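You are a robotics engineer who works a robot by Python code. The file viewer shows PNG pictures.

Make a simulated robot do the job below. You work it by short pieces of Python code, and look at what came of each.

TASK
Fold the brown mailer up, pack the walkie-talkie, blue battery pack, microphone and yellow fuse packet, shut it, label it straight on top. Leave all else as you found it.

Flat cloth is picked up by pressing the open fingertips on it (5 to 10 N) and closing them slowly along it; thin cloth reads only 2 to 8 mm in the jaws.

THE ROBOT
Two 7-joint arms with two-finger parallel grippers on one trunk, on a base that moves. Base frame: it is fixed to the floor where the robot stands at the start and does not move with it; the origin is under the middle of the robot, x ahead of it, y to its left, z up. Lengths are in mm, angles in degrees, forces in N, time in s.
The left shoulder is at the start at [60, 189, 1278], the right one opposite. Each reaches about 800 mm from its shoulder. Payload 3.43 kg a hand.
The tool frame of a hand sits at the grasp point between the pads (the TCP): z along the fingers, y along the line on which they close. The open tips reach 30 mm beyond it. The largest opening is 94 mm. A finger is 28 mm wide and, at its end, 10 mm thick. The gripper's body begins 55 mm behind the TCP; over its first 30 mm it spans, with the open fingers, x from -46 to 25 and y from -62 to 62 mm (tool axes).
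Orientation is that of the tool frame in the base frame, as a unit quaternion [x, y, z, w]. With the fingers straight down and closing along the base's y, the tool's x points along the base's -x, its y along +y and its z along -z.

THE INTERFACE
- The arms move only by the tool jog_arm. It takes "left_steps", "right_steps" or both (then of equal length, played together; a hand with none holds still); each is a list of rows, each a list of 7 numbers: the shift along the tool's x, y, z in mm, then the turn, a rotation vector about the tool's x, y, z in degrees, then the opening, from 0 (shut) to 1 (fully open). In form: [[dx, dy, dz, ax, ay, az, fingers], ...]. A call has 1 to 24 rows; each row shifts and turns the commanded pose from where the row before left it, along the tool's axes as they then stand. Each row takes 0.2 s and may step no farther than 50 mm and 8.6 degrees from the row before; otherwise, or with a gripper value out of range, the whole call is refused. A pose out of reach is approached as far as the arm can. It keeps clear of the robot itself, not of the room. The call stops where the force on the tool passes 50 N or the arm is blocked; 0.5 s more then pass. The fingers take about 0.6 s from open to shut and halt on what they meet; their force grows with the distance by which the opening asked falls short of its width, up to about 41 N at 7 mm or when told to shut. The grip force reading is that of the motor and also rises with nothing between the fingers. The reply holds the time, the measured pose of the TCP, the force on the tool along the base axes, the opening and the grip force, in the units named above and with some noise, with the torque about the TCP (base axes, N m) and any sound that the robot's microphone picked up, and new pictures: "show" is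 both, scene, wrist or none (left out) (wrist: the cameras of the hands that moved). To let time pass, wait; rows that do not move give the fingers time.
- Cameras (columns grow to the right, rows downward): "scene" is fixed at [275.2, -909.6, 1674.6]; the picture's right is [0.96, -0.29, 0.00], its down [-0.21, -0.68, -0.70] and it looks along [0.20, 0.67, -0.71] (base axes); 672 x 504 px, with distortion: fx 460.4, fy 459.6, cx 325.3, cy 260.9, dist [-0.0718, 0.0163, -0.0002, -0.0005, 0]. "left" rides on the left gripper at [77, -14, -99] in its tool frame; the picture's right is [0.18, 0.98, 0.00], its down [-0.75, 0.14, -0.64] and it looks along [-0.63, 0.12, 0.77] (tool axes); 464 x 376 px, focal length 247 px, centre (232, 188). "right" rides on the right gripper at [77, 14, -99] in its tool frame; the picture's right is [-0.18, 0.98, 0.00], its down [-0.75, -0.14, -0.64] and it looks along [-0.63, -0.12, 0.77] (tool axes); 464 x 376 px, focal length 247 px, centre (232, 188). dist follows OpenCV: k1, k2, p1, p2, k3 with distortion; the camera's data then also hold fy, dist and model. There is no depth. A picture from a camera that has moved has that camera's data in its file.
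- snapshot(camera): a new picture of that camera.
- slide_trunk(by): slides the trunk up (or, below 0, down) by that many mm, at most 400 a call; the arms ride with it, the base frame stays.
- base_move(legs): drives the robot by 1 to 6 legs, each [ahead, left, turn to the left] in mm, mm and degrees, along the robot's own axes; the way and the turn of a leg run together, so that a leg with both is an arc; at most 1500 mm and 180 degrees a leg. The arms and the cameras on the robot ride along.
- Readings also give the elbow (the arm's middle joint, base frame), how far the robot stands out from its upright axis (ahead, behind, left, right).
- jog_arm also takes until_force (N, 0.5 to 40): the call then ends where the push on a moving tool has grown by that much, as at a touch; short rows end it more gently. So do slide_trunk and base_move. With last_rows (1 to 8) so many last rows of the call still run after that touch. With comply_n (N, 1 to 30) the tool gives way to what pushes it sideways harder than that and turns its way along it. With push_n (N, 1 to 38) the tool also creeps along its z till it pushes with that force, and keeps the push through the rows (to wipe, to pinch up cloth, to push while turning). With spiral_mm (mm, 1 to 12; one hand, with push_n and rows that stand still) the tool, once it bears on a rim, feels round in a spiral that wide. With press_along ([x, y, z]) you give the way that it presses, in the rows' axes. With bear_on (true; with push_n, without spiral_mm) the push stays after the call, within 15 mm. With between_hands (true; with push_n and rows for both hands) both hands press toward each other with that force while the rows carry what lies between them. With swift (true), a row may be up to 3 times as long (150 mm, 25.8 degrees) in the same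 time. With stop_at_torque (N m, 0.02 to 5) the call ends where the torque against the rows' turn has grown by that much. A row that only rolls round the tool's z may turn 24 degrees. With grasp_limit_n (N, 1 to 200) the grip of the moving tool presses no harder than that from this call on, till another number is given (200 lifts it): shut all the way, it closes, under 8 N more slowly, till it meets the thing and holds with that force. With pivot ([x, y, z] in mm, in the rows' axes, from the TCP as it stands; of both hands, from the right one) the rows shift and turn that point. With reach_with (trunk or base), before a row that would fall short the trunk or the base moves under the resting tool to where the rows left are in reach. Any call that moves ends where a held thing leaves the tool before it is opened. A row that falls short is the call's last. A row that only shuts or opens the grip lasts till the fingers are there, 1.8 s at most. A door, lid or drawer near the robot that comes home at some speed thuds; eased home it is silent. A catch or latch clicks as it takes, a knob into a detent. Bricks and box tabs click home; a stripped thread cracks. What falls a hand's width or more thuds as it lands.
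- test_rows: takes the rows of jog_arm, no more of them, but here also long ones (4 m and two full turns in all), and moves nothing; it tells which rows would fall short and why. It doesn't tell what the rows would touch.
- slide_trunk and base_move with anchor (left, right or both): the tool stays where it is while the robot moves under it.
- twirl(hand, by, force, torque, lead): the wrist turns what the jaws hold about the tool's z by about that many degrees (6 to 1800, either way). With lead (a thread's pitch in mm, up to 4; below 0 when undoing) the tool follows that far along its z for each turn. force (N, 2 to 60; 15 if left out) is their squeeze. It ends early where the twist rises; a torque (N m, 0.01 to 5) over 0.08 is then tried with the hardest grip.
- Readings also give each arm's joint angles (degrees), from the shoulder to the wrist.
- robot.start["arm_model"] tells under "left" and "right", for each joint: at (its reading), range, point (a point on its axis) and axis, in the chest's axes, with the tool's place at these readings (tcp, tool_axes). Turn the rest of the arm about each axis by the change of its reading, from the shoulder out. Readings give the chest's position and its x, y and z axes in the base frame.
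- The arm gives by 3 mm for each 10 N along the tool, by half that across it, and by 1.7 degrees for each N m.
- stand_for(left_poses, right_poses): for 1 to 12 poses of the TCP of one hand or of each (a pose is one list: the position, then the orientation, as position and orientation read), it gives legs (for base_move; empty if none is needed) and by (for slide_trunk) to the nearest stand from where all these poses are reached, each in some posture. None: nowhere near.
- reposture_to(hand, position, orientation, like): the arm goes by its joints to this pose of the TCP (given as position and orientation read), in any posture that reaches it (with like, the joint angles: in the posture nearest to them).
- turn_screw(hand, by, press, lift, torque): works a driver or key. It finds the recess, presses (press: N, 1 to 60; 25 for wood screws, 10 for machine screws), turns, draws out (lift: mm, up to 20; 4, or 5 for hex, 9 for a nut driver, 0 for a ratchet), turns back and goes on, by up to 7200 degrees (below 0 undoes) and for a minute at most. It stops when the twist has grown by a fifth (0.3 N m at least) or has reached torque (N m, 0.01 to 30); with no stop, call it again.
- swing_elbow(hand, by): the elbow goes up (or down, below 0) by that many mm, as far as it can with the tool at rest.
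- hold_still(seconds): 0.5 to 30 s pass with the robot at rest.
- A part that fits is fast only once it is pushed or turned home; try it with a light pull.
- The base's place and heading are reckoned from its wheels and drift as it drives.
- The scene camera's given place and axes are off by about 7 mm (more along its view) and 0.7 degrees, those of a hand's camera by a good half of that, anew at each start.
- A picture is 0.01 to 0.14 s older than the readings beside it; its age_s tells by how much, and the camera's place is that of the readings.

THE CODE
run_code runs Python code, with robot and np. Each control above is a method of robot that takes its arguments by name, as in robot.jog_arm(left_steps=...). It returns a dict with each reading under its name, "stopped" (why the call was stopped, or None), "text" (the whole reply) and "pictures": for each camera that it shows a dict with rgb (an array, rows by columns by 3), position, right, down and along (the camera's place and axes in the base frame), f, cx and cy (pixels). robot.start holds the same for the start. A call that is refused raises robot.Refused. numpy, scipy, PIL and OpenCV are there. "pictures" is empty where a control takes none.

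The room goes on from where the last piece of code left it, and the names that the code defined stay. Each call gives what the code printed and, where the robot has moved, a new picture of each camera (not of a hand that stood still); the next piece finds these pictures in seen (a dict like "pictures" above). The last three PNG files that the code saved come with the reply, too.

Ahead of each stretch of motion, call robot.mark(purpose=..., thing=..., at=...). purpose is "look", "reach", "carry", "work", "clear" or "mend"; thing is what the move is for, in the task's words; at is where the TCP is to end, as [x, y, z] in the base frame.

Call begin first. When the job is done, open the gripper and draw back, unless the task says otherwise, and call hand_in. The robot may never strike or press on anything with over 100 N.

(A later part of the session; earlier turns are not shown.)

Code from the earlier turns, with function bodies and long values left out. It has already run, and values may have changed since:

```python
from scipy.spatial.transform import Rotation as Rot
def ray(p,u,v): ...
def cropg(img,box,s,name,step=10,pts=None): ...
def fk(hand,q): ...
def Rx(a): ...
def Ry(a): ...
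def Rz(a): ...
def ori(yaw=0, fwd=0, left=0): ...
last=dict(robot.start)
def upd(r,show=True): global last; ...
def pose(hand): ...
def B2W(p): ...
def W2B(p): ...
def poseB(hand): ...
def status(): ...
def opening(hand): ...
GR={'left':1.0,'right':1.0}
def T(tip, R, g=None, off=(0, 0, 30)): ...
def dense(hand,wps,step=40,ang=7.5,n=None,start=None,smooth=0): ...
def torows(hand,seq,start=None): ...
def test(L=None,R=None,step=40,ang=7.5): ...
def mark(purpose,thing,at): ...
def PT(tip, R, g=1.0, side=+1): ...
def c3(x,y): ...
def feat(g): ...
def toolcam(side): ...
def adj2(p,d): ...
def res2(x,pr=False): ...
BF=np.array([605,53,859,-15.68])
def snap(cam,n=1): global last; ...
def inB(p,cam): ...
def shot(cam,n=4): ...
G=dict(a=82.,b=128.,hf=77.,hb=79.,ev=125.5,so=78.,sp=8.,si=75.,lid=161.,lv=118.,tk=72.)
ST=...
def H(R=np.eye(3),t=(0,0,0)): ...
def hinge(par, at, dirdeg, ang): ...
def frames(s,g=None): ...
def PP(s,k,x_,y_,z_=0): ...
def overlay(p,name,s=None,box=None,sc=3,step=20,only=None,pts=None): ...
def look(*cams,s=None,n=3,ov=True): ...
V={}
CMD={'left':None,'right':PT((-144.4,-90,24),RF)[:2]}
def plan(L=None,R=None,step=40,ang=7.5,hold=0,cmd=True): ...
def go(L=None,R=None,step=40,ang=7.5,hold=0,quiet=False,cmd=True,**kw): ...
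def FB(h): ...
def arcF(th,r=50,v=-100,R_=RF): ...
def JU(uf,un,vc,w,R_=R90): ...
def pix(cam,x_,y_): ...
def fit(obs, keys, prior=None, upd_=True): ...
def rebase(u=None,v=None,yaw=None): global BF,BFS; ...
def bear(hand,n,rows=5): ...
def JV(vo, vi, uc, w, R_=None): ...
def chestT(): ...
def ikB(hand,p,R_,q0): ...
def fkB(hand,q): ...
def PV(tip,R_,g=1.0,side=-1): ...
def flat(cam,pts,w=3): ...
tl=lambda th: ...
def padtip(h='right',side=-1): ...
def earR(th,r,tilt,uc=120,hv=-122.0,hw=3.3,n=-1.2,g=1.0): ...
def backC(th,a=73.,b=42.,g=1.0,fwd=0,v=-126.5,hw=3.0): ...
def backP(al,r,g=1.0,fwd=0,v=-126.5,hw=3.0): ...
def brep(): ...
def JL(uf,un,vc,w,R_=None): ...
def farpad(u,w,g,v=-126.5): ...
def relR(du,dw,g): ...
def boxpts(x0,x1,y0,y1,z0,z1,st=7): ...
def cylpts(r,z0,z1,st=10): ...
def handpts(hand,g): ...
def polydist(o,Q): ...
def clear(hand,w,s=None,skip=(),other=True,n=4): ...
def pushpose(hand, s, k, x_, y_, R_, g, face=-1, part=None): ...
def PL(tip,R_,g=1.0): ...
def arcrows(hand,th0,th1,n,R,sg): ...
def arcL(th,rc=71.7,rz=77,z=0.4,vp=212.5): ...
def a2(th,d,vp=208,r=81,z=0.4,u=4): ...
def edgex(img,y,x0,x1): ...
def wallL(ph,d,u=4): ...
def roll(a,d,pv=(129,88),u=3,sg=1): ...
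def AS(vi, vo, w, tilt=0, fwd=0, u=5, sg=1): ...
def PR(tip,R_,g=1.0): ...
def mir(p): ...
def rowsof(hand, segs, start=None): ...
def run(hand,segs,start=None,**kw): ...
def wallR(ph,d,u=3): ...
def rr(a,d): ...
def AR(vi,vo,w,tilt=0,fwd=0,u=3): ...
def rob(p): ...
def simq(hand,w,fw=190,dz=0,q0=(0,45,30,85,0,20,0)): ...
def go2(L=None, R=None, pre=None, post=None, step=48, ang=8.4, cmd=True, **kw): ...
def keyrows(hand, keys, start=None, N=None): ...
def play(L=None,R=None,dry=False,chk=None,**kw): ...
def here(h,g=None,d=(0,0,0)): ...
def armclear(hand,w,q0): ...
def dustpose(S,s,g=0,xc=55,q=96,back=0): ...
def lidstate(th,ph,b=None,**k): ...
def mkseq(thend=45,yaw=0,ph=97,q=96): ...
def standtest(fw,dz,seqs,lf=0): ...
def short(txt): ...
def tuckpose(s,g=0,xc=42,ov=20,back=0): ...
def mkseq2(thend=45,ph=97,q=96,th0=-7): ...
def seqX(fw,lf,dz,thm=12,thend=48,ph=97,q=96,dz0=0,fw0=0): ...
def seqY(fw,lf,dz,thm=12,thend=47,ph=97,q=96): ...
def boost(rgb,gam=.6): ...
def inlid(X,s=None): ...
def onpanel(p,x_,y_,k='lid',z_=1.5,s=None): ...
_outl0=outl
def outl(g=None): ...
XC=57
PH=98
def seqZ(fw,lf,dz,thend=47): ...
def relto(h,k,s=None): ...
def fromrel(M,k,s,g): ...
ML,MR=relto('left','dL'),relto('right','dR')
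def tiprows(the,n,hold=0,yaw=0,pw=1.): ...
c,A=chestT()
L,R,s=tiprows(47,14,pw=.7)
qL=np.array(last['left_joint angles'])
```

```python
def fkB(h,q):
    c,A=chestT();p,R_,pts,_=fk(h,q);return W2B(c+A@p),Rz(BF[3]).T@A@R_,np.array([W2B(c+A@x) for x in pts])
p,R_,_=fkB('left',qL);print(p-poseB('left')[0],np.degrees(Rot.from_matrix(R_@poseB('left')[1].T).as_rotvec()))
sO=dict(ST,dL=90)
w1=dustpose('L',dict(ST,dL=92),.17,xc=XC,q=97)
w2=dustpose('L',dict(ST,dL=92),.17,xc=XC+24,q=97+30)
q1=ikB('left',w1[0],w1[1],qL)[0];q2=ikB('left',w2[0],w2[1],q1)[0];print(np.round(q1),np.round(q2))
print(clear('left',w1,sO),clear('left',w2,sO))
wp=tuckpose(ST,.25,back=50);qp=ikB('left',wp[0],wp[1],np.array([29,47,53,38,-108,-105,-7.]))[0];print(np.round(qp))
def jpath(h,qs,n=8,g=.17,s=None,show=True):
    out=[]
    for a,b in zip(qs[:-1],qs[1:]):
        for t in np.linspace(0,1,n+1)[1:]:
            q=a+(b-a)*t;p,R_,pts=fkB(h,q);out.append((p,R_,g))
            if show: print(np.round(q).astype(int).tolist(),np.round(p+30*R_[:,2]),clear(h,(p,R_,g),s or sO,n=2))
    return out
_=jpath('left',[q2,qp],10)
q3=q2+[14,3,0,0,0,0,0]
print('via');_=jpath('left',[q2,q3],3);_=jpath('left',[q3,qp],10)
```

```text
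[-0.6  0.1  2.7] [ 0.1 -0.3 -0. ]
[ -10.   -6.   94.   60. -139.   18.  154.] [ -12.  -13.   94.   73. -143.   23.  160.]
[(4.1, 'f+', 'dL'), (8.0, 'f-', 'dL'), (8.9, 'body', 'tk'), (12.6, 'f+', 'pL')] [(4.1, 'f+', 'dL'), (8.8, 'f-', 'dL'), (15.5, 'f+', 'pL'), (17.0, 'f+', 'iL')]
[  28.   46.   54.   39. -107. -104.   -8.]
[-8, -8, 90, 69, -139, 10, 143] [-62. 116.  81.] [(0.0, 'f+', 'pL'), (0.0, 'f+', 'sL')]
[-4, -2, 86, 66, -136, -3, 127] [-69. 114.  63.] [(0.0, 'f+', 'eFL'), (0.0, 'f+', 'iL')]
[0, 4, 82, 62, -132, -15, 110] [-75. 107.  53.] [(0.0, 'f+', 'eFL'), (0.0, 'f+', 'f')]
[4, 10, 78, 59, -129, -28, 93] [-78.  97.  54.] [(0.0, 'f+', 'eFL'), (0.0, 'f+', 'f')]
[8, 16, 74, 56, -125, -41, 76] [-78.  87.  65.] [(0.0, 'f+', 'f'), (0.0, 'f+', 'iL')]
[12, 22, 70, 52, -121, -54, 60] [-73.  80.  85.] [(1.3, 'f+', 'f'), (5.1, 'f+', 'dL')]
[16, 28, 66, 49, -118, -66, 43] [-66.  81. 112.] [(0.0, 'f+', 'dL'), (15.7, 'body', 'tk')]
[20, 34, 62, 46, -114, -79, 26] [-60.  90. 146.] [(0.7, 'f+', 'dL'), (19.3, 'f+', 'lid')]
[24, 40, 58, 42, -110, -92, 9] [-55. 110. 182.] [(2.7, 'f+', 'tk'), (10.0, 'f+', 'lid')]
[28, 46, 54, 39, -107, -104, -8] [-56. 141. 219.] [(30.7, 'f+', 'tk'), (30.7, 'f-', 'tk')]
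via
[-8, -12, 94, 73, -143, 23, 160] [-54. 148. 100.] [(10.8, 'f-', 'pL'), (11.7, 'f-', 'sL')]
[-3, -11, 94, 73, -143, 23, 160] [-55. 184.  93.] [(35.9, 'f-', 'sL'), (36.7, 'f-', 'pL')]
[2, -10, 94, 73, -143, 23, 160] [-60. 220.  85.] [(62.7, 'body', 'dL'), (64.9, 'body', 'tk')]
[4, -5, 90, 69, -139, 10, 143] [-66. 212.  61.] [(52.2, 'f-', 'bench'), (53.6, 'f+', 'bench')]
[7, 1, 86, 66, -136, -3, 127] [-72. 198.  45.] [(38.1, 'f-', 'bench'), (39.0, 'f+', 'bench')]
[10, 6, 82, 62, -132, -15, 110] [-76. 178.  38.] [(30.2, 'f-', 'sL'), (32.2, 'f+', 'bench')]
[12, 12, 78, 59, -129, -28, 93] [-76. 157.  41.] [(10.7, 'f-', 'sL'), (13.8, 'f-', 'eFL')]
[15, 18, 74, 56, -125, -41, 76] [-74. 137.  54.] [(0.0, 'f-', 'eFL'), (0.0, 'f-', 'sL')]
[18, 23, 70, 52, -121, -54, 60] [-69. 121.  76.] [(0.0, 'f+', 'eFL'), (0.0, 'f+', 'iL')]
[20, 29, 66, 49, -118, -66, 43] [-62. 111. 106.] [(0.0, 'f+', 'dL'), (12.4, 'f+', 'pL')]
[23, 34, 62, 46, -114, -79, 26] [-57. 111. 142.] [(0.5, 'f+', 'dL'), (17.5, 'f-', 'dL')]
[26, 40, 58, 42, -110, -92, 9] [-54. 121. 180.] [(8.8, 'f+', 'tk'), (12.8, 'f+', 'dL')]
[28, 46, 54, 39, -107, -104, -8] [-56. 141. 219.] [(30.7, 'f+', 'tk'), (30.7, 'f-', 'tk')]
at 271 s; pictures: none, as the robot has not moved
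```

```python
tp2=w2[0]+30*w2[1][:,2];print(tp2)
def exitL(tipS=(-62,262,165),yawS=24,pitS=42):
    w3=T(tp2+[-10,45,2],Rz(7)@ori(0,47),.2)
    w4=T(tp2+[-12,105,18],Rz(16)@ori(0,46),.25)
    w5=T(tipS,Rz(yawS)@ori(0,pitS),.25)
    return [(1,w1),(4,w2),(6,w3),(8,w4),(10,w5)]
GR['left']=.17
ST['dL']=90
for a in [dict(),dict(yawS=20,pitS=35),dict(tipS=(-62,262,190),yawS=26,pitS=45)]:
    L=exitL(**a);sq=play(L=L,dry=True)
    q=qL
    for w in sq['left']: q=ikB('left',w[0],w[1],q)[0]
    print(np.round(q))
    wp=tuckpose(ST,.25,back=90);qp=ikB('left',wp[0],wp[1],np.array([29,47,53,38,-108,-105,-7.]))[0];print(np.round(qp))
    _=jpath('left',[q,qp],8)
```

```text
[-56.1 111.  107.9]
left 10 rows; longest 32.0 mm 5.9 deg
left {'dL': (4.1, 1, 'f+'), 'tk': (8.9, 1, 'body'), 'pL': (13.1, 2, 'f+'), 'iL': (18.3, 5, 'f-'), 'sL': (22.8, 6, 'f-'), 'lid': (74.4, 8, 'body')}
every row is in reach
[   6.  -11.   68.   93. -120.   19.  141.]
[  33.   50.   50.   35. -109. -108.   -6.]
[9, -3, 66, 86, -119, 3, 123] [-47. 233. 136.] [(56.2, 'body', 'tk'), (73.0, 'body', 'lid')]
[13, 4, 64, 79, -118, -13, 104] [-35. 203. 119.] [(41.9, 'body', 'tk'), (57.4, 'body', 'lid')]
[16, 12, 62, 71, -116, -29, 86] [-25. 176. 115.] [(38.2, 'body', 'tk'), (41.6, 'f-', 'dL')]
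[19, 20, 59, 64, -115, -45, 68] [-19. 155. 122.] [(23.0, 'f-', 'dL'), (37.3, 'f+', 'dL')]
[23, 27, 57, 57, -114, -60, 49] [-17. 143. 139.] [(15.0, 'f-', 'dL'), (23.2, 'f+', 'dL')]
[26, 35, 55, 50, -112, -76, 31] [-22. 143. 164.] [(22.2, 'f-', 'dL'), (22.7, 'f+', 'dL')]
[29, 42, 52, 43, -111, -92, 13] [-35. 156. 191.] [(41.6, 'f+', 'tk'), (41.8, 'f+', 'lid')]
[33, 50, 50, 35, -109, -108, -6] [-56. 181. 219.] [(70.3, 'f+', 'tk'), (70.3, 'f-', 'tk')]
left 10 rows; longest 34.3 mm 5.9 deg
left {'dL': (4.1, 1, 'f+'), 'tk': (8.9, 1, 'body'), 'pL': (13.1, 2, 'f+'), 'iL': (18.3, 5, 'f-'), 'sL': (22.8, 6, 'f-'), 'lid': (74.4, 8, 'body')}
every row is in reach
[   9.   -1.   52.  100. -116.   11.  131.]
[  33.   50.   50.   35. -109. -108.   -6.]
[12, 5, 52, 92, -116, -4, 114] [-43. 231. 142.] [(60.5, 'body', 'tk'), (78.7, 'body', 'lid')]
[15, 12, 52, 84, -115, -19, 97] [-28. 202. 129.] [(46.4, 'body', 'tk'), (64.3, 'body', 'lid')]
[18, 18, 51, 76, -114, -34, 80] [-17. 176. 127.] [(42.9, 'body', 'tk'), (43.1, 'f-', 'dL')]
[21, 25, 51, 68, -113, -49, 63] [-11. 158. 135.] [(26.7, 'f-', 'dL'), (36.7, 'f-', 'lid')]
[24, 31, 51, 60, -112, -63, 46] [-11. 148. 151.] [(20.4, 'f-', 'dL'), (27.0, 'f-', 'lid')]
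[27, 37, 51, 52, -111, -78, 29] [-18. 148. 172.] [(27.3, 'f-', 'dL'), (28.2, 'f-', 'lid')]
[30, 44, 50, 44, -110, -93, 12] [-33. 159. 195.] [(45.2, 'f-', 'tk'), (46.0, 'f+', 'tk')]
[33, 50, 50, 35, -109, -108, -6] [-56. 181. 219.] [(70.3, 'f+', 'tk'), (70.3, 'f-', 'tk')]
left 10 rows; longest 44.9 mm 5.9 deg
left {'dL': (4.1, 1, 'f+'), 'tk': (8.9, 1, 'body'), 'pL': (13.1, 2, 'f+'), 'iL': (18.3, 5, 'f-'), 'sL': (22.8, 6, 'f-'), 'lid': (74.4, 8, 'body')}
every row is in reach
[   4.  -13.   66.   96. -116.   22.  139.]
[  33.   50.   50.   35. -109. -108.   -6.]
[8, -5, 64, 89, -115, 6, 121] [-42. 231. 158.] [(52.5, 'body', 'tk'), (79.5, 'body', 'lid')]
[11, 3, 62, 81, -114, -10, 103] [-27. 200. 138.] [(35.3, 'body', 'tk'), (59.3, 'body', 'lid')]
[15, 11, 60, 73, -114, -27, 85] [-15. 172. 131.] [(28.8, 'body', 'tk'), (38.0, 'f-', 'dL')]
[18, 18, 58, 66, -113, -43, 67] [ -9. 151. 135.] [(19.3, 'f-', 'dL'), (30.6, 'f-', 'lid')]
[22, 26, 56, 58, -112, -59, 49] [ -9. 140. 149.] [(11.6, 'f-', 'dL'), (19.7, 'f-', 'lid')]
[26, 34, 54, 51, -111, -76, 31] [-16. 141. 170.] [(18.9, 'f-', 'dL'), (20.4, 'f-', 'lid')]
[29, 42, 52, 43, -110, -92, 12] [-31. 154. 194.] [(40.1, 'f-', 'tk'), (41.0, 'f+', 'lid')]
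[33, 50, 50, 35, -109, -108, -6] [-56. 181. 219.] [(70.3, 'f+', 'tk'), (70.3, 'f-', 'tk')]
at 271 s; pictures: scene
```

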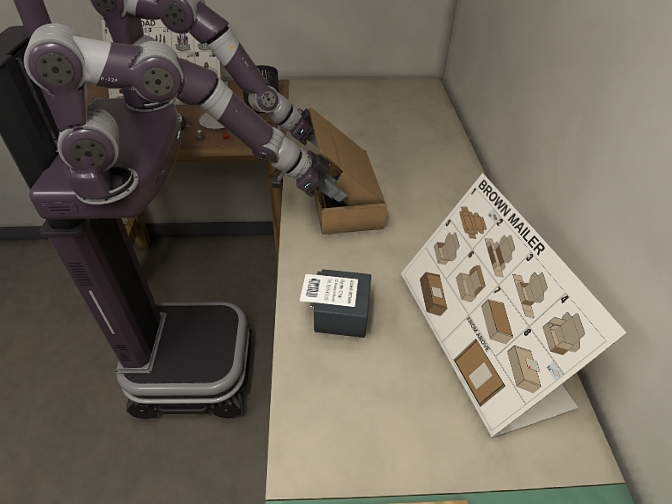

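```python
def exitL2():
    w3=T(tp2+[-10,45,2],Rz(7)@ori(0,47),.2)
    w4=T(tp2+[-12,112,22],Rz(16)@ori(0,44),.25)
    w5=T((-62,290,172),Rz(22)@ori(0,35),.25)
    return [(1,w1),(2,dustpose('L',dict(ST,dL=91),.18,xc=XC+4,q=102)),(4,w2),(6,w3),(8,w4),(10,w5)]
L=exitL2();sq=play(L=L,dry=True)
txt=robot.test_rows(left_steps=keyrows('left',L,N=10)[0])['text']
if 'every row' in txt:
    mark('clear','brown mailer: left side flap',L[-1][1][0])
    r=play(L=L);print(last['right_ft_torque'])
    look('left','right','scene')
```

```text
left 10 rows; longest 43.0 mm 5.9 deg
left {'dL': (4.1, 1, 'f+'), 'tk': (8.9, 1, 'body'), 'pL': (14.3, 3, 'f+'), 'iL': (18.4, 5, 'f-'), 'sL': (22.8, 6, 'f-'), 'lid': (76.9, 8, 'body')}
every row is in reach
left 10 rows, miss [ 1.  -2.5  0. ] [0.3 0.1 0. ]
t 273.7 stopped None
left tcp [-76.9 281.1 196.6] tip [-61.  287.7 172. ] z [0.53, 0.22, -0.82] y [-0.38, 0.93, 0.0] F [-0.6 -0.2  0. ] w 23.2 gf 0.0 q [13, -1, 51, 100, -113, 10, 126]
right tcp [ -40.4 -111.2  128. ] tip [ -18.5 -111.3  107.5] z [0.73, -0.0, -0.68] y [0.11, 0.99, 0.11] F [-0.8 -2.7  1.7] w 6.0 gf 41.0 q [-17, 0, 94, 47, -136, 11, 152]
  > left joints allow a turn about the tool's z of: [330.0, -100.0]
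  > stops so far: 2, the hardest at 62 N
[0.03, -0.05, 0.01]
at 274 s; pictures: scene, left, a.png, b.png, c.png
```

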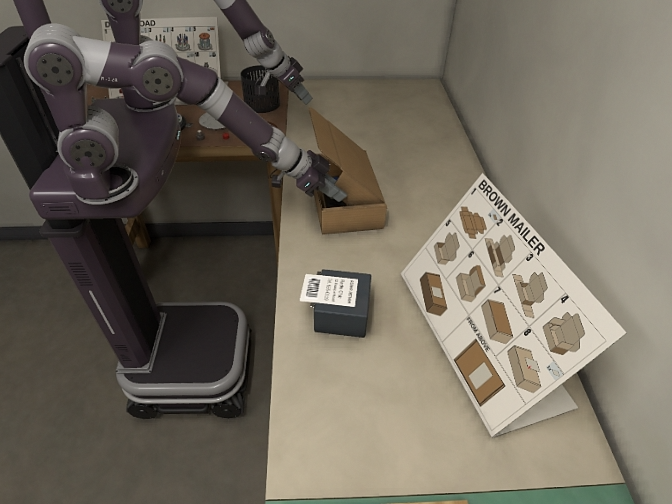

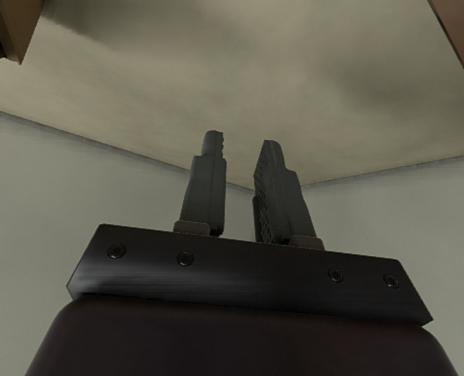

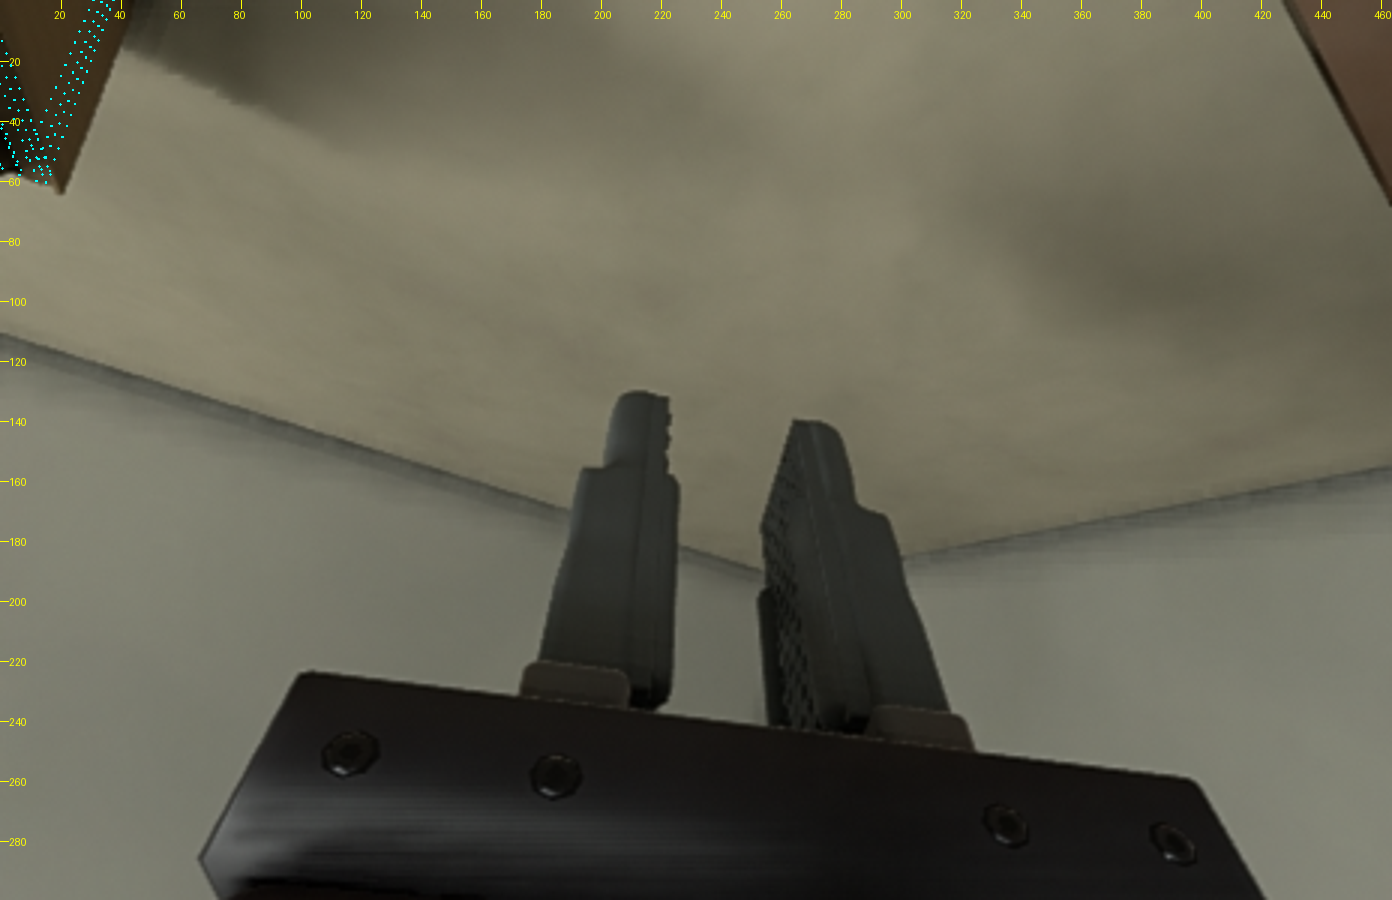

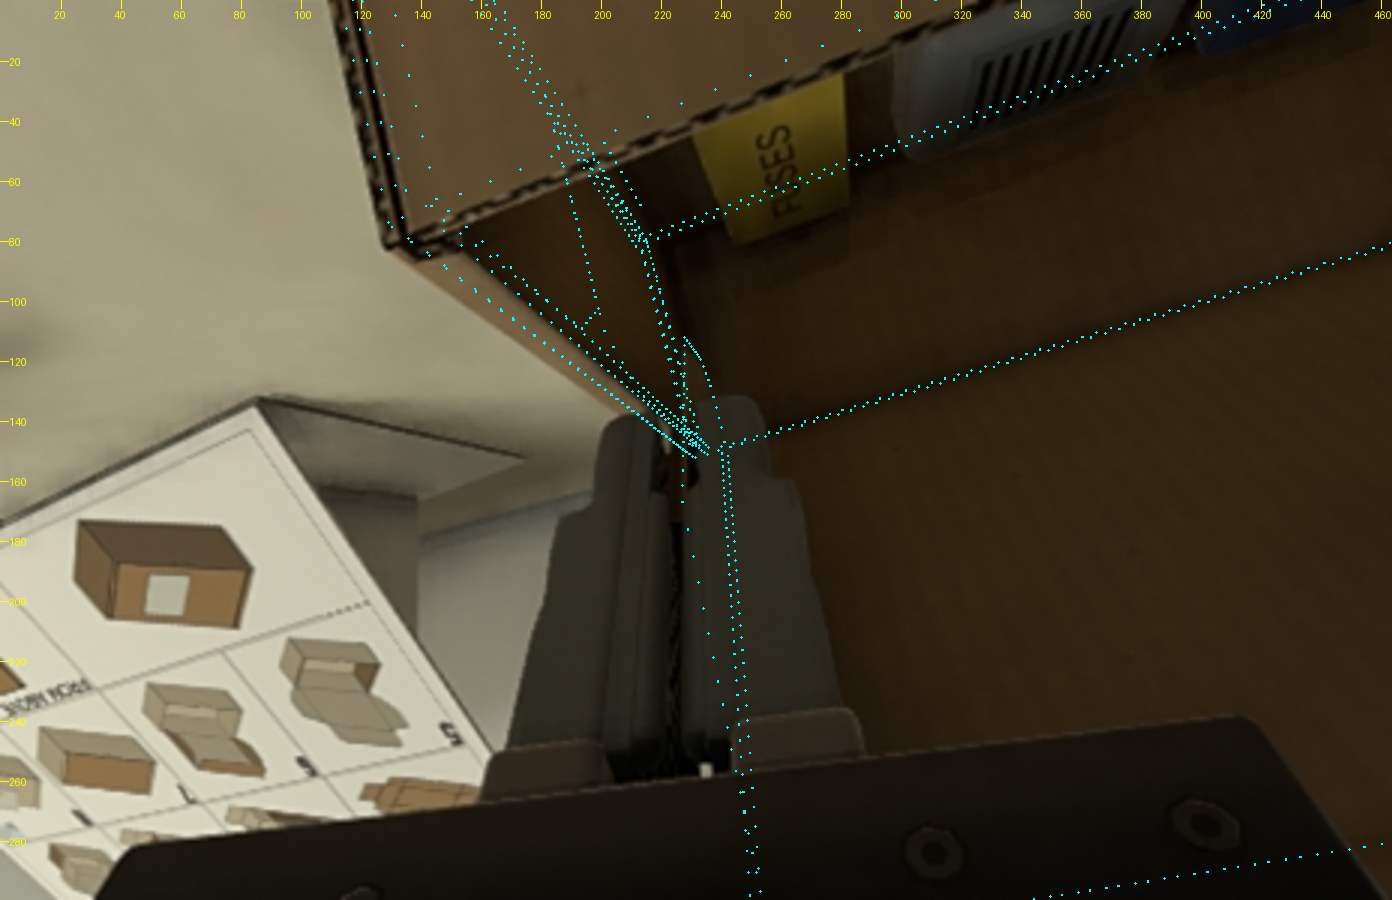

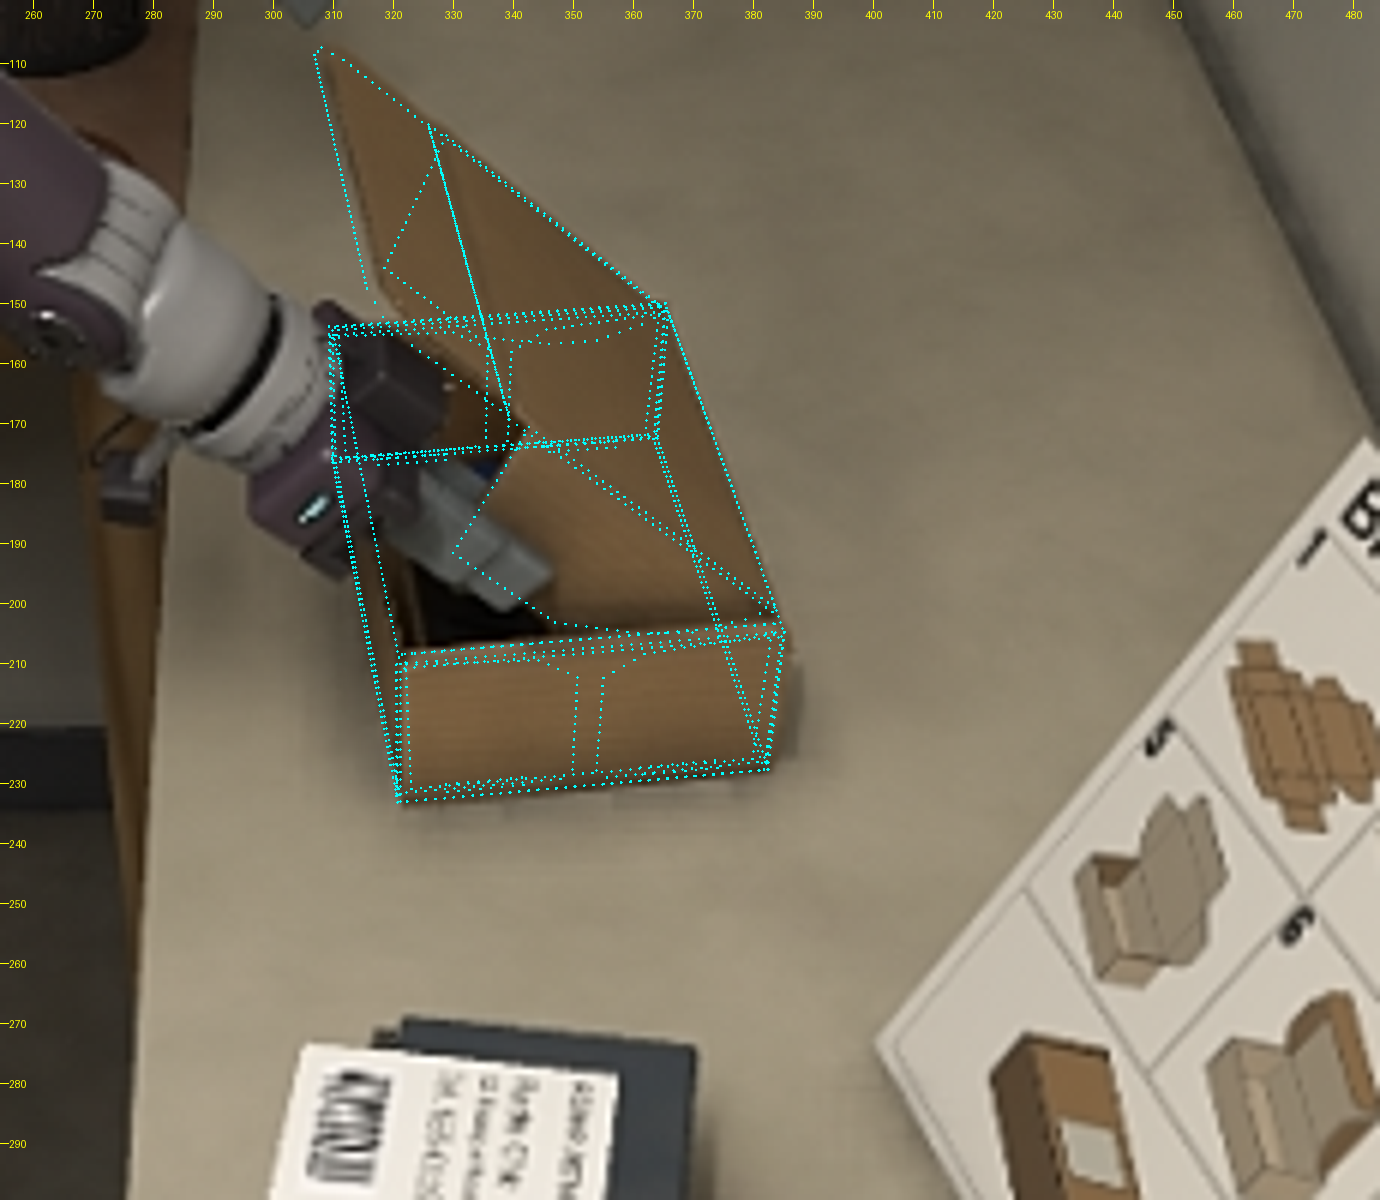

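```python
qL=np.array(last['left_joint angles'])
for bk,tilt in [(75,0),(85,0),(85,15)]:
    wp=tuckpose(ST,.25,back=bk);tp=wp[0]+30*wp[1][:,2]
    wp=T(tp,Rx(tilt)@wp[1],.25)
    qp=ikB('left',wp[0],wp[1],np.array([29,47,50,42,-108,-105,-7.]))[0];print(bk,tilt,np.round(qp),wp[1][:,2])
    _=jpath('left',[qL,qp],8,g=.25)
```

```text
75 0 [  31.   49.   49.   40. -109. -106.   -8.] [-0. -1.  0.]
[15, 5, 50, 93, -112, -4, 110] [-41. 252. 151.] [(80.3, 'body', 'tk'), (98.1, 'body', 'lid')]
[17, 11, 50, 85, -112, -19, 93] [-25. 219. 139.] [(62.4, 'body', 'tk'), (79.5, 'body', 'lid')]
[20, 18, 50, 78, -111, -34, 76] [-14. 189. 136.] [(52.2, 'f-', 'dL'), (54.3, 'body', 'tk')]
[22, 24, 50, 70, -111, -48, 59] [ -9. 165. 142.] [(31.8, 'f-', 'dL'), (38.3, 'f-', 'lid')]
[24, 30, 49, 63, -110, -63, 43] [-10. 150. 156.] [(21.1, 'f-', 'dL'), (27.0, 'f-', 'lid')]
[27, 36, 49, 55, -110, -77, 26] [-19. 144. 175.] [(24.5, 'f-', 'lid'), (25.5, 'f-', 'dL')]
[29, 43, 49, 48, -109, -92, 9] [-34. 150. 197.] [(36.1, 'f-', 'tk'), (37.8, 'f+', 'lid')]
[31, 49, 49, 40, -109, -106, -8] [-56. 166. 219.] [(56.0, 'f+', 'tk'), (56.0, 'f-', 'tk')]
85 0 [  32.   50.   48.   39. -110. -107.   -7.] [-0. -1.  0.]
[15, 5, 50, 93, -113, -5, 110] [-41. 253. 152.] [(81.0, 'body', 'tk'), (98.7, 'body', 'lid')]
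[18, 12, 50, 85, -112, -19, 93] [-23. 220. 139.] [(64.4, 'body', 'tk'), (80.6, 'body', 'lid')]
[20, 18, 50, 78, -112, -34, 76] [-12. 192. 137.] [(55.2, 'f-', 'dL'), (57.2, 'body', 'tk')]
[22, 24, 49, 70, -111, -49, 60] [ -6. 169. 144.] [(36.1, 'f-', 'dL'), (41.0, 'f-', 'lid')]
[25, 31, 49, 62, -111, -63, 43] [ -8. 156. 157.] [(26.8, 'f-', 'dL'), (30.9, 'f-', 'lid')]
[27, 37, 48, 55, -110, -78, 26] [-17. 152. 176.] [(31.1, 'f-', 'lid'), (31.4, 'f-', 'dL')]
[30, 44, 48, 47, -110, -93, 10] [-33. 158. 198.] [(44.5, 'f-', 'tk'), (46.3, 'f+', 'lid')]
[32, 50, 48, 39, -110, -107, -7] [-56. 176. 219.] [(65.8, 'f+', 'tk'), (65.8, 'f-', 'tk')]
85 15 [  31.   39.   50.   44. -118.  -97.   -5.] [-0.  -1.  -0.3]
[15, 4, 51, 93, -114, -3, 110] [-41. 257. 158.] [(83.6, 'body', 'tk'), (102.9, 'body', 'lid')]
[17, 9, 51, 86, -114, -17, 94] [-24. 229. 150.] [(68.6, 'body', 'tk'), (88.1, 'body', 'lid')]
[20, 14, 51, 79, -115, -30, 77] [-14. 204. 149.] [(62.9, 'body', 'tk'), (66.2, 'f-', 'dL')]
[22, 19, 51, 72, -116, -43, 61] [ -9. 184. 155.] [(49.4, 'f-', 'dL'), (52.4, 'f-', 'lid')]
[24, 24, 51, 65, -116, -57, 44] [-12. 170. 166.] [(40.3, 'f-', 'dL'), (43.0, 'f-', 'lid')]
[27, 29, 51, 58, -117, -70, 28] [-21. 164. 181.] [(42.2, 'f-', 'lid'), (43.3, 'f-', 'dL')]
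[29, 34, 51, 51, -117, -84, 12] [-35. 166. 199.] [(49.7, 'f+', 'tk'), (50.9, 'f-', 'tk')]
[31, 39, 50, 44, -118, -97, -5] [-56. 176. 219.] [(61.2, 'f+', 'tk'), (65.7, 'f-', 'tk')]
at 274 s; pictures: none, as the robot has not moved
```

```python
def repost(h,w,like):
    r=upd(robot.reposture_to(hand=h,position=[float(x) for x in B2W(w[0])],orientation=[float(x) for x in Rot.from_matrix(Rz(BF[3])@w[1]).as_quat()],like=[float(x) for x in like]));CMD[h]=None
    p,R_=poseB(h);print('miss',p-w[0],np.degrees(Rot.from_matrix(R_@w[1].T).as_rotvec()));return r
mark('reach','brown mailer: tuck flap',wp[0])
r=repost('left',wp,qp)
look('left','scene')
```

```text
t 276.2 stopped None
left tcp [-55.3 206.3 226.2] tip [-55.6 177.3 218.5] z [-0.01, -0.97, -0.26] y [0.68, -0.19, 0.7] F [-0.8 -0.8  0.3] w 23.2 gf 0.1 q [31, 39, 50, 44, -118, -97, -5]
right tcp [ -40.4 -110.6  128.1] tip [ -18.4 -110.7  107.6] z [0.73, -0.0, -0.68] y [0.11, 0.99, 0.11] F [-1.7 -3.4  3.7] w 6.0 gf 41.0 q [-17, 0, 95, 46, -137, 11, 153]
  > stops so far: 2, the hardest at 62 N
miss [ 0.5  1.2 -0.5] [-0.1  0.1 -0.2]
at 276 s; pictures: scene, left, a.png, b.png
```

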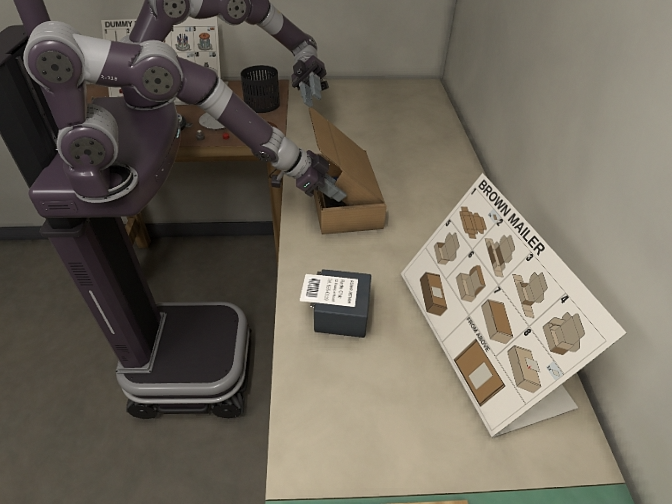

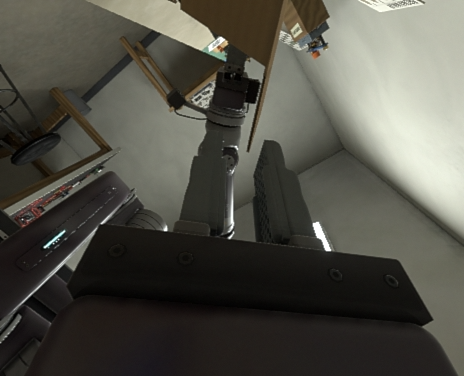

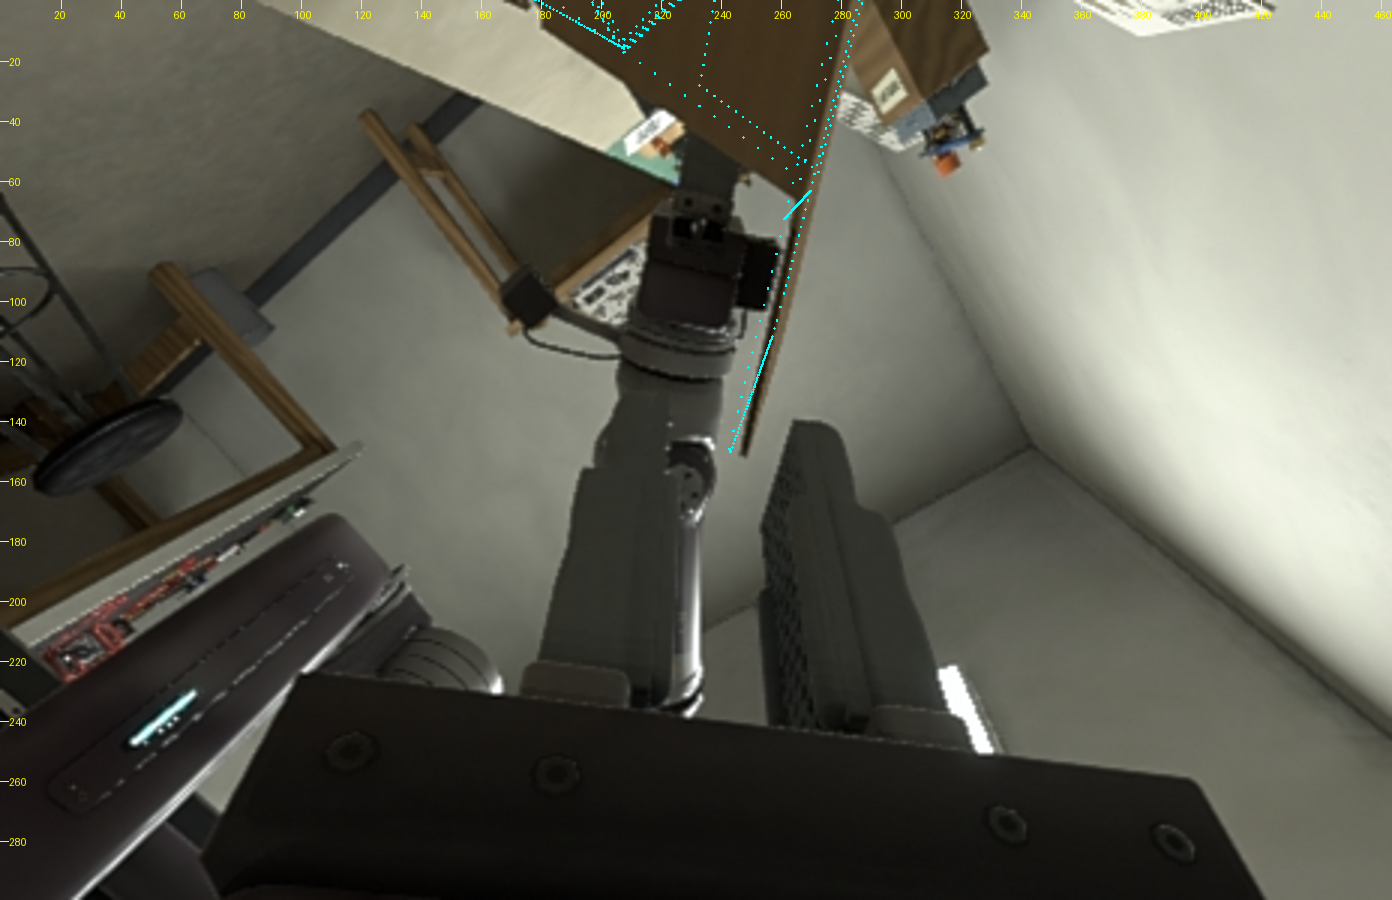

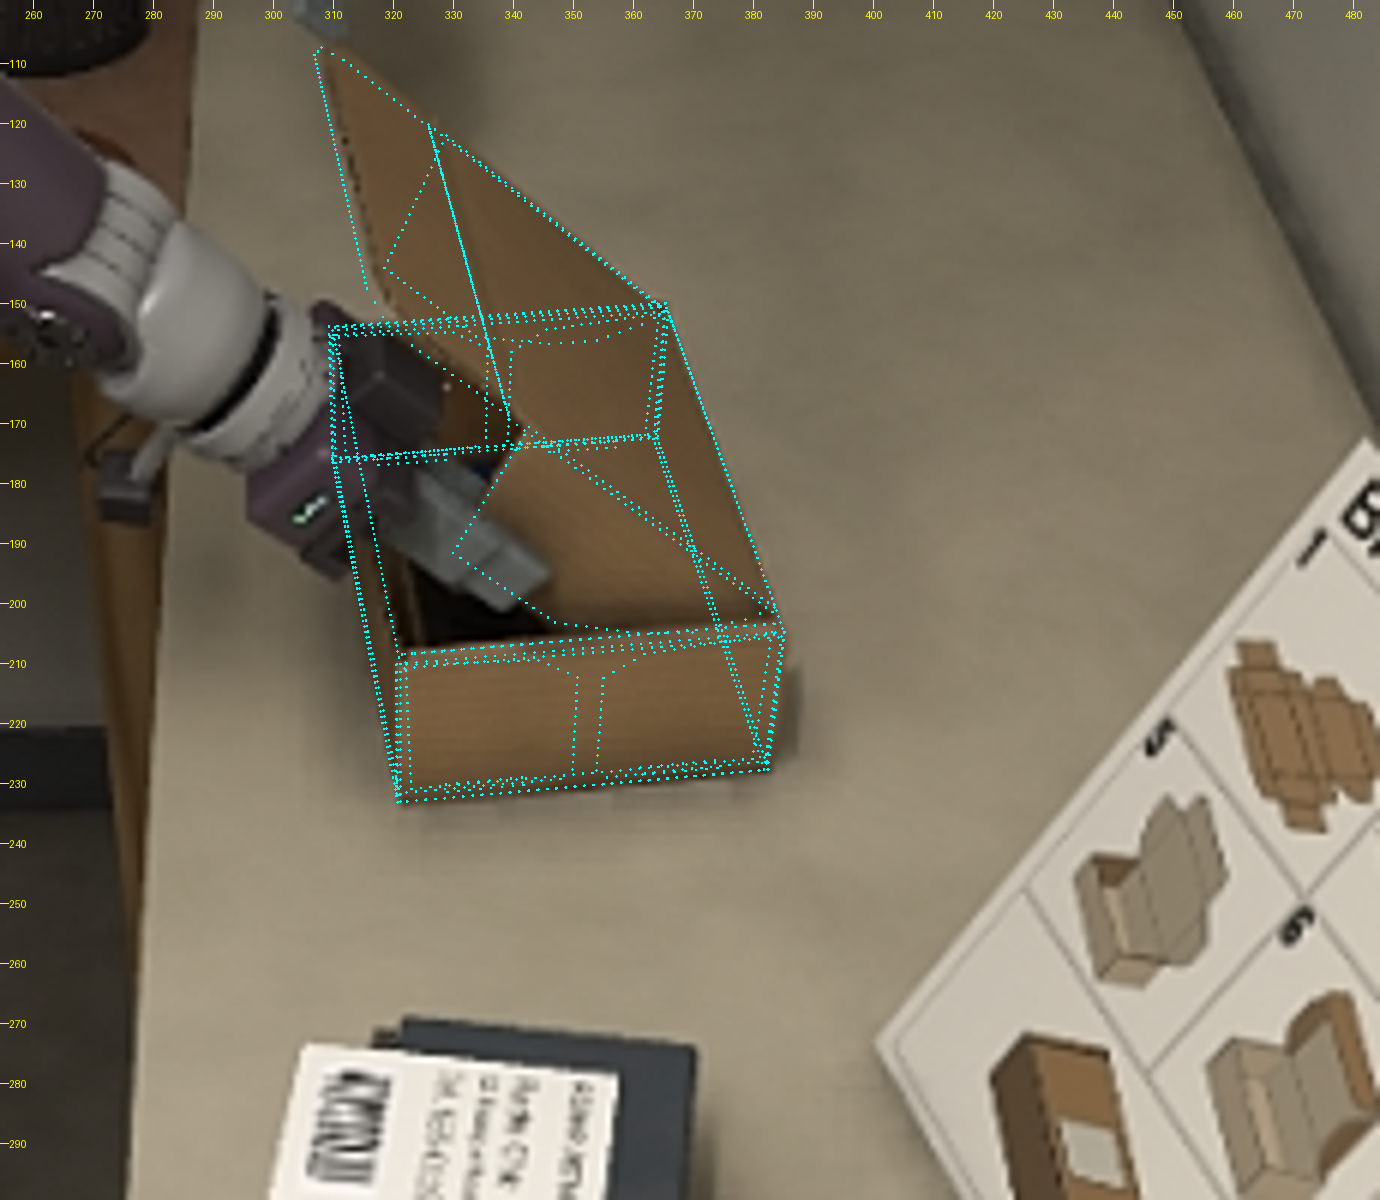

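```python
Lp6,Sp6=V['left'],V['scene']
cropg(boost(Lp6['rgb'],.55),(160,0,310,165),7,'a.png',10)
cropg(boost(Sp6['rgb'],.7),(290,95,395,215),10,'b.png',10)
def atv(p,x_,y_,v,k='lid',s=None):
    M=np.linalg.inv(frames(s or ST)[k]);o,d=ray(p,x_,y_);o=(M@np.r_[o,1])[:3];d=M[:3,:3]@d
    return o+d*(v-o[1])/d[1]
print(Lp6['position'])
for a in [(180,8),(200,21.5),(220,35),(245,53),(265,66)]: print(a,atv(Lp6,*a,118))
for a in [(247,151),(255,116),(264,75),(267,64),(277,20)]: print(a,atv(Lp6,*a,114),atv(Lp6,*a,100))
```

```text
[ -9.2 320.  186. ]
(180, 8) [133.1 118.   67.9]
(200, 21.5) [138.2 118.   52.5]
(220, 35) [143.4 118.   36.6]
(245, 53) [150.8 118.   16.2]
(265, 66) [156.  118.   -0.3]
(247, 151) [225.4 114.   -2.8] [230.6 100.   -2.6]
(255, 116) [193.9 114.   -2.1] [197.1 100.   -1.8]
(264, 75) [162.3 114.   -1.1] [163.4 100.   -0.7]
(267, 64) [154.6 114.   -1.3] [155.1 100.   -0.9]
(277, 20) [126.7 114.   -0.6] [125.3 100.   -0.2]
at 276 s; pictures: a.png, b.png
```

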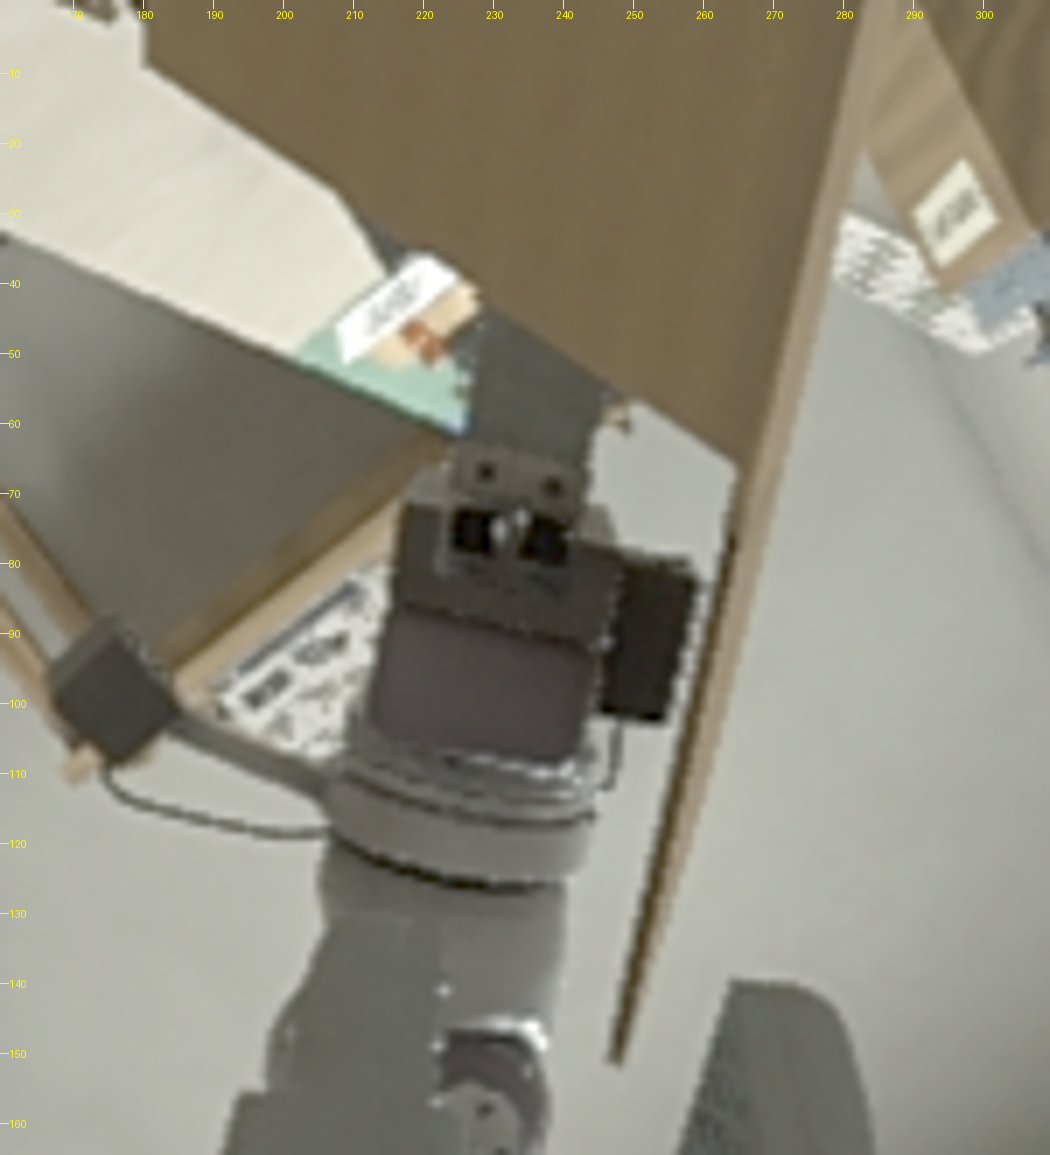

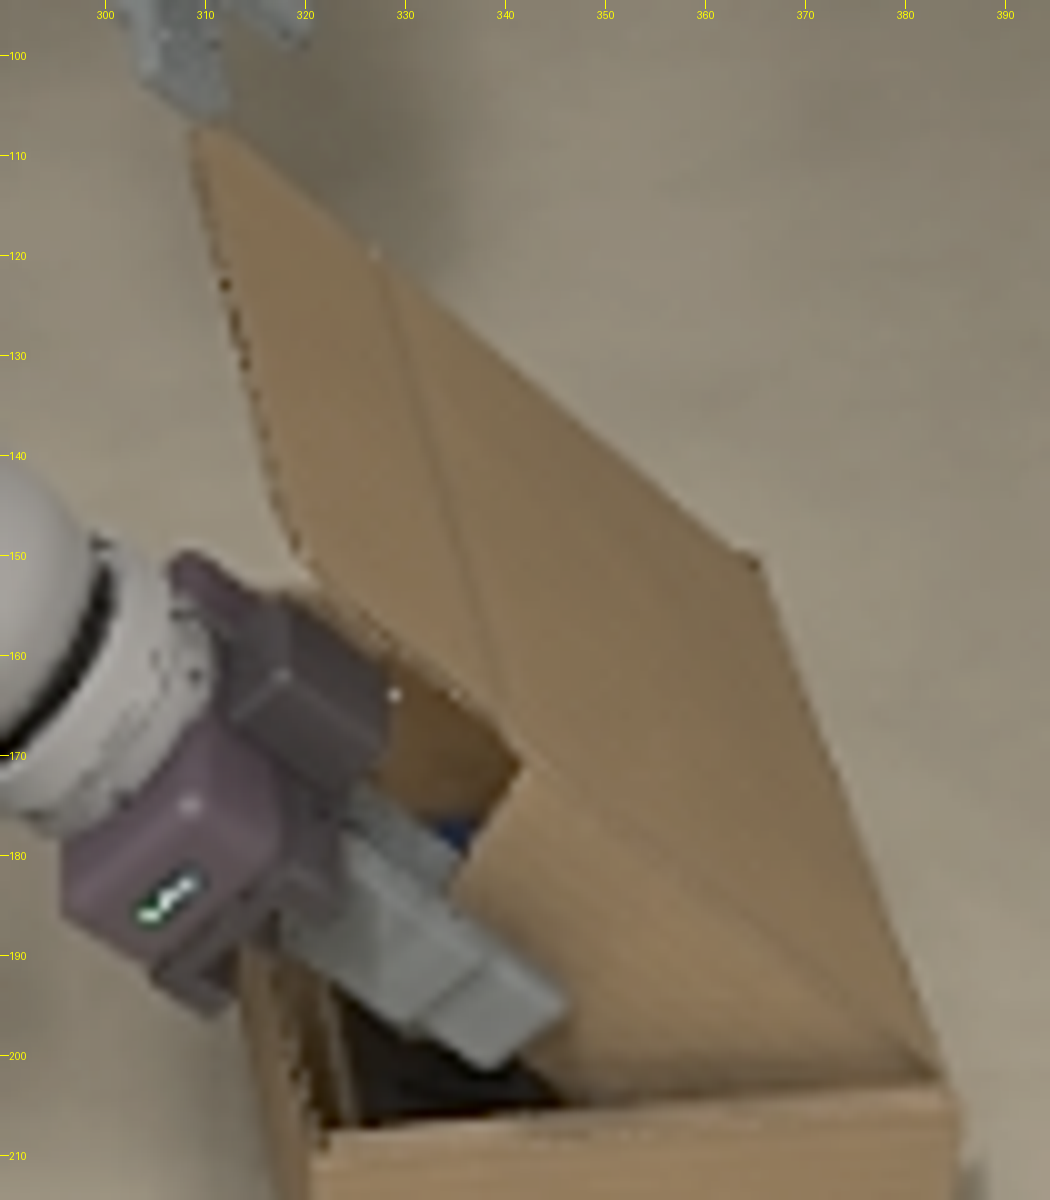

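```python
G['tk']=68.;G['hf']=78.7
def outl(g=None):
    O=_outl0(g);dust=[(0,4),(13,8),(33,19),(49,36),(68,67),(68,130),(0,153.5)]
    O['dL']=[(p,-q) for p,q in dust];O['dR']=list(dust)
    O['tk']=[(0,-115),(48,-115),(62,-109),(68,-96),(68,96),(62,109),(48,115),(0,115)];return O
ST.update(lid=46.4+.5,dL=90,dR=98)
XT=44;OV=14
wp1=tuckpose(ST,.16,xc=XT,ov=OV,back=24);wp2=tuckpose(ST,.13,xc=XT,ov=OV);wp3=tuckpose(ST,0,xc=XT,ov=OV)
GR['left']=.25
L=[(3,wp1),(5,wp2),(6,wp3)]
sq=play(L=L,dry=True,chk={'left':.08})
print(wp3[0]+30*wp3[1][:,2])
for th,tk,b in [(60,98,89.5),(63,101,88),(65,102,88),(67,101,88),(68.5,100,88)]:
    s=dict(ST,b=b,lid=th+90-b,tk=tk,dR=90);w=tuckpose(s,.02,xc=XT,ov=OV)
    print(th,tk,'edge outer',PP(s,'tk',68,0,-1.5),'wall inner top',PP(s,'f',G['hf'],0,1.5),clear('left',w,s,skip=('tk',),other=None,n=3))
```

```text
left 6 rows; longest 21.1 mm 5.0 deg
left {'tk': (2.3, 6, 'f+'), 'lid': (30.1, 6, 'f+')}
every row is in reach
[-56.6  97.2 221.9]
60 98 edge outer [-75.1  -2.7  98.5] wall inner top [-72.   -2.7  80.2] [(2.1, 'f-', 'dL'), (13.8, 'f+', 'dL'), (19.7, 'f-', 'pL')]
63 101 edge outer [-70.4  -2.7  88.6] wall inner top [-72.   -2.7  80.2] [(0.5, 'f-', 'dL'), (11.7, 'f-', 'pL'), (12.2, 'f+', 'dL')]
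65 102 edge outer [-69.4  -2.8  82.6] wall inner top [-72.   -2.7  80.2] [(0.0, 'f-', 'dL'), (6.7, 'f-', 'pL'), (8.1, 'f-', 'iL')]
67 101 edge outer [-70.5  -2.7  77.2] wall inner top [-72.   -2.7  80.2] [(0.5, 'f-', 'dL'), (1.6, 'f-', 'pL'), (3.0, 'f-', 'iL')]
68.5 100 edge outer [-71.6  -2.7  73.1] wall inner top [-72.   -2.7  80.2] [(0.0, 'f-', 'iL'), (0.0, 'f-', 'pL'), (0.2, 'f-', 'sL')]
at 276 s; pictures: scene
```

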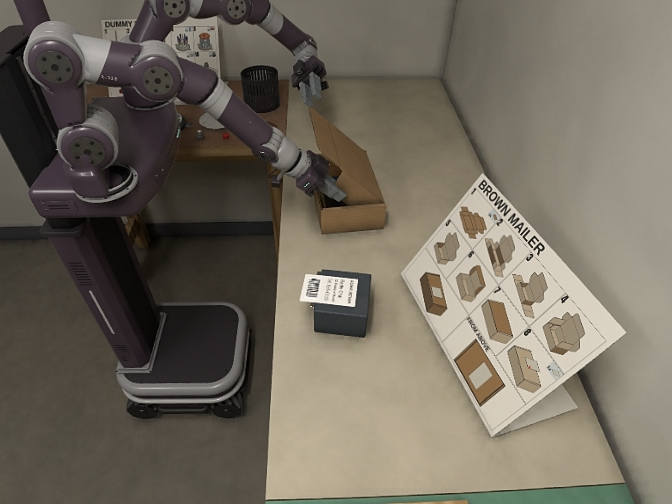

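```python
XT=40
wp1=tuckpose(ST,.17,xc=XT,ov=OV,back=24);wp2=tuckpose(ST,.14,xc=XT,ov=OV);wp3=tuckpose(ST,0,xc=XT,ov=OV)
L=[(3,wp1),(5,wp2),(6,wp3)]
mark('reach','brown mailer: tuck flap',wp3[0])
r=play(L=L);print(last['left_ft_torque'],last['right_ft_torque'])
look('left','scene')
```

```text
left 6 rows, miss [ 0.4  0.2 -0.9] [-0.1 -0.3  0. ]
t 278.1 stopped None
left tcp [-53.1 127.3 218.2] tip [-53.3  97.3 218.3] z [-0.01, -1.0, 0.0] y [0.69, -0.0, 0.73] F [0.6 0.1 2.3] w 1.8 gf 41.4 q [23, 43, 55, 44, -103, -100, -9]
right tcp [ -40.3 -110.7  127.9] tip [ -18.4 -110.8  107.4] z [0.73, -0.0, -0.68] y [0.11, 0.99, 0.11] F [-2.2 -3.   2. ] w 6.0 gf 41.0 q [-17, 0, 95, 47, -136, 11, 153]
  > left joints allow a turn about the tool's z of: [170.0, -190.0]
  > stops so far: 2, the hardest at 62 N
[0.0, -0.08, 0.0] [0.02, -0.11, -0.04]
at 278 s; pictures: scene, left, a.png, b.png
```

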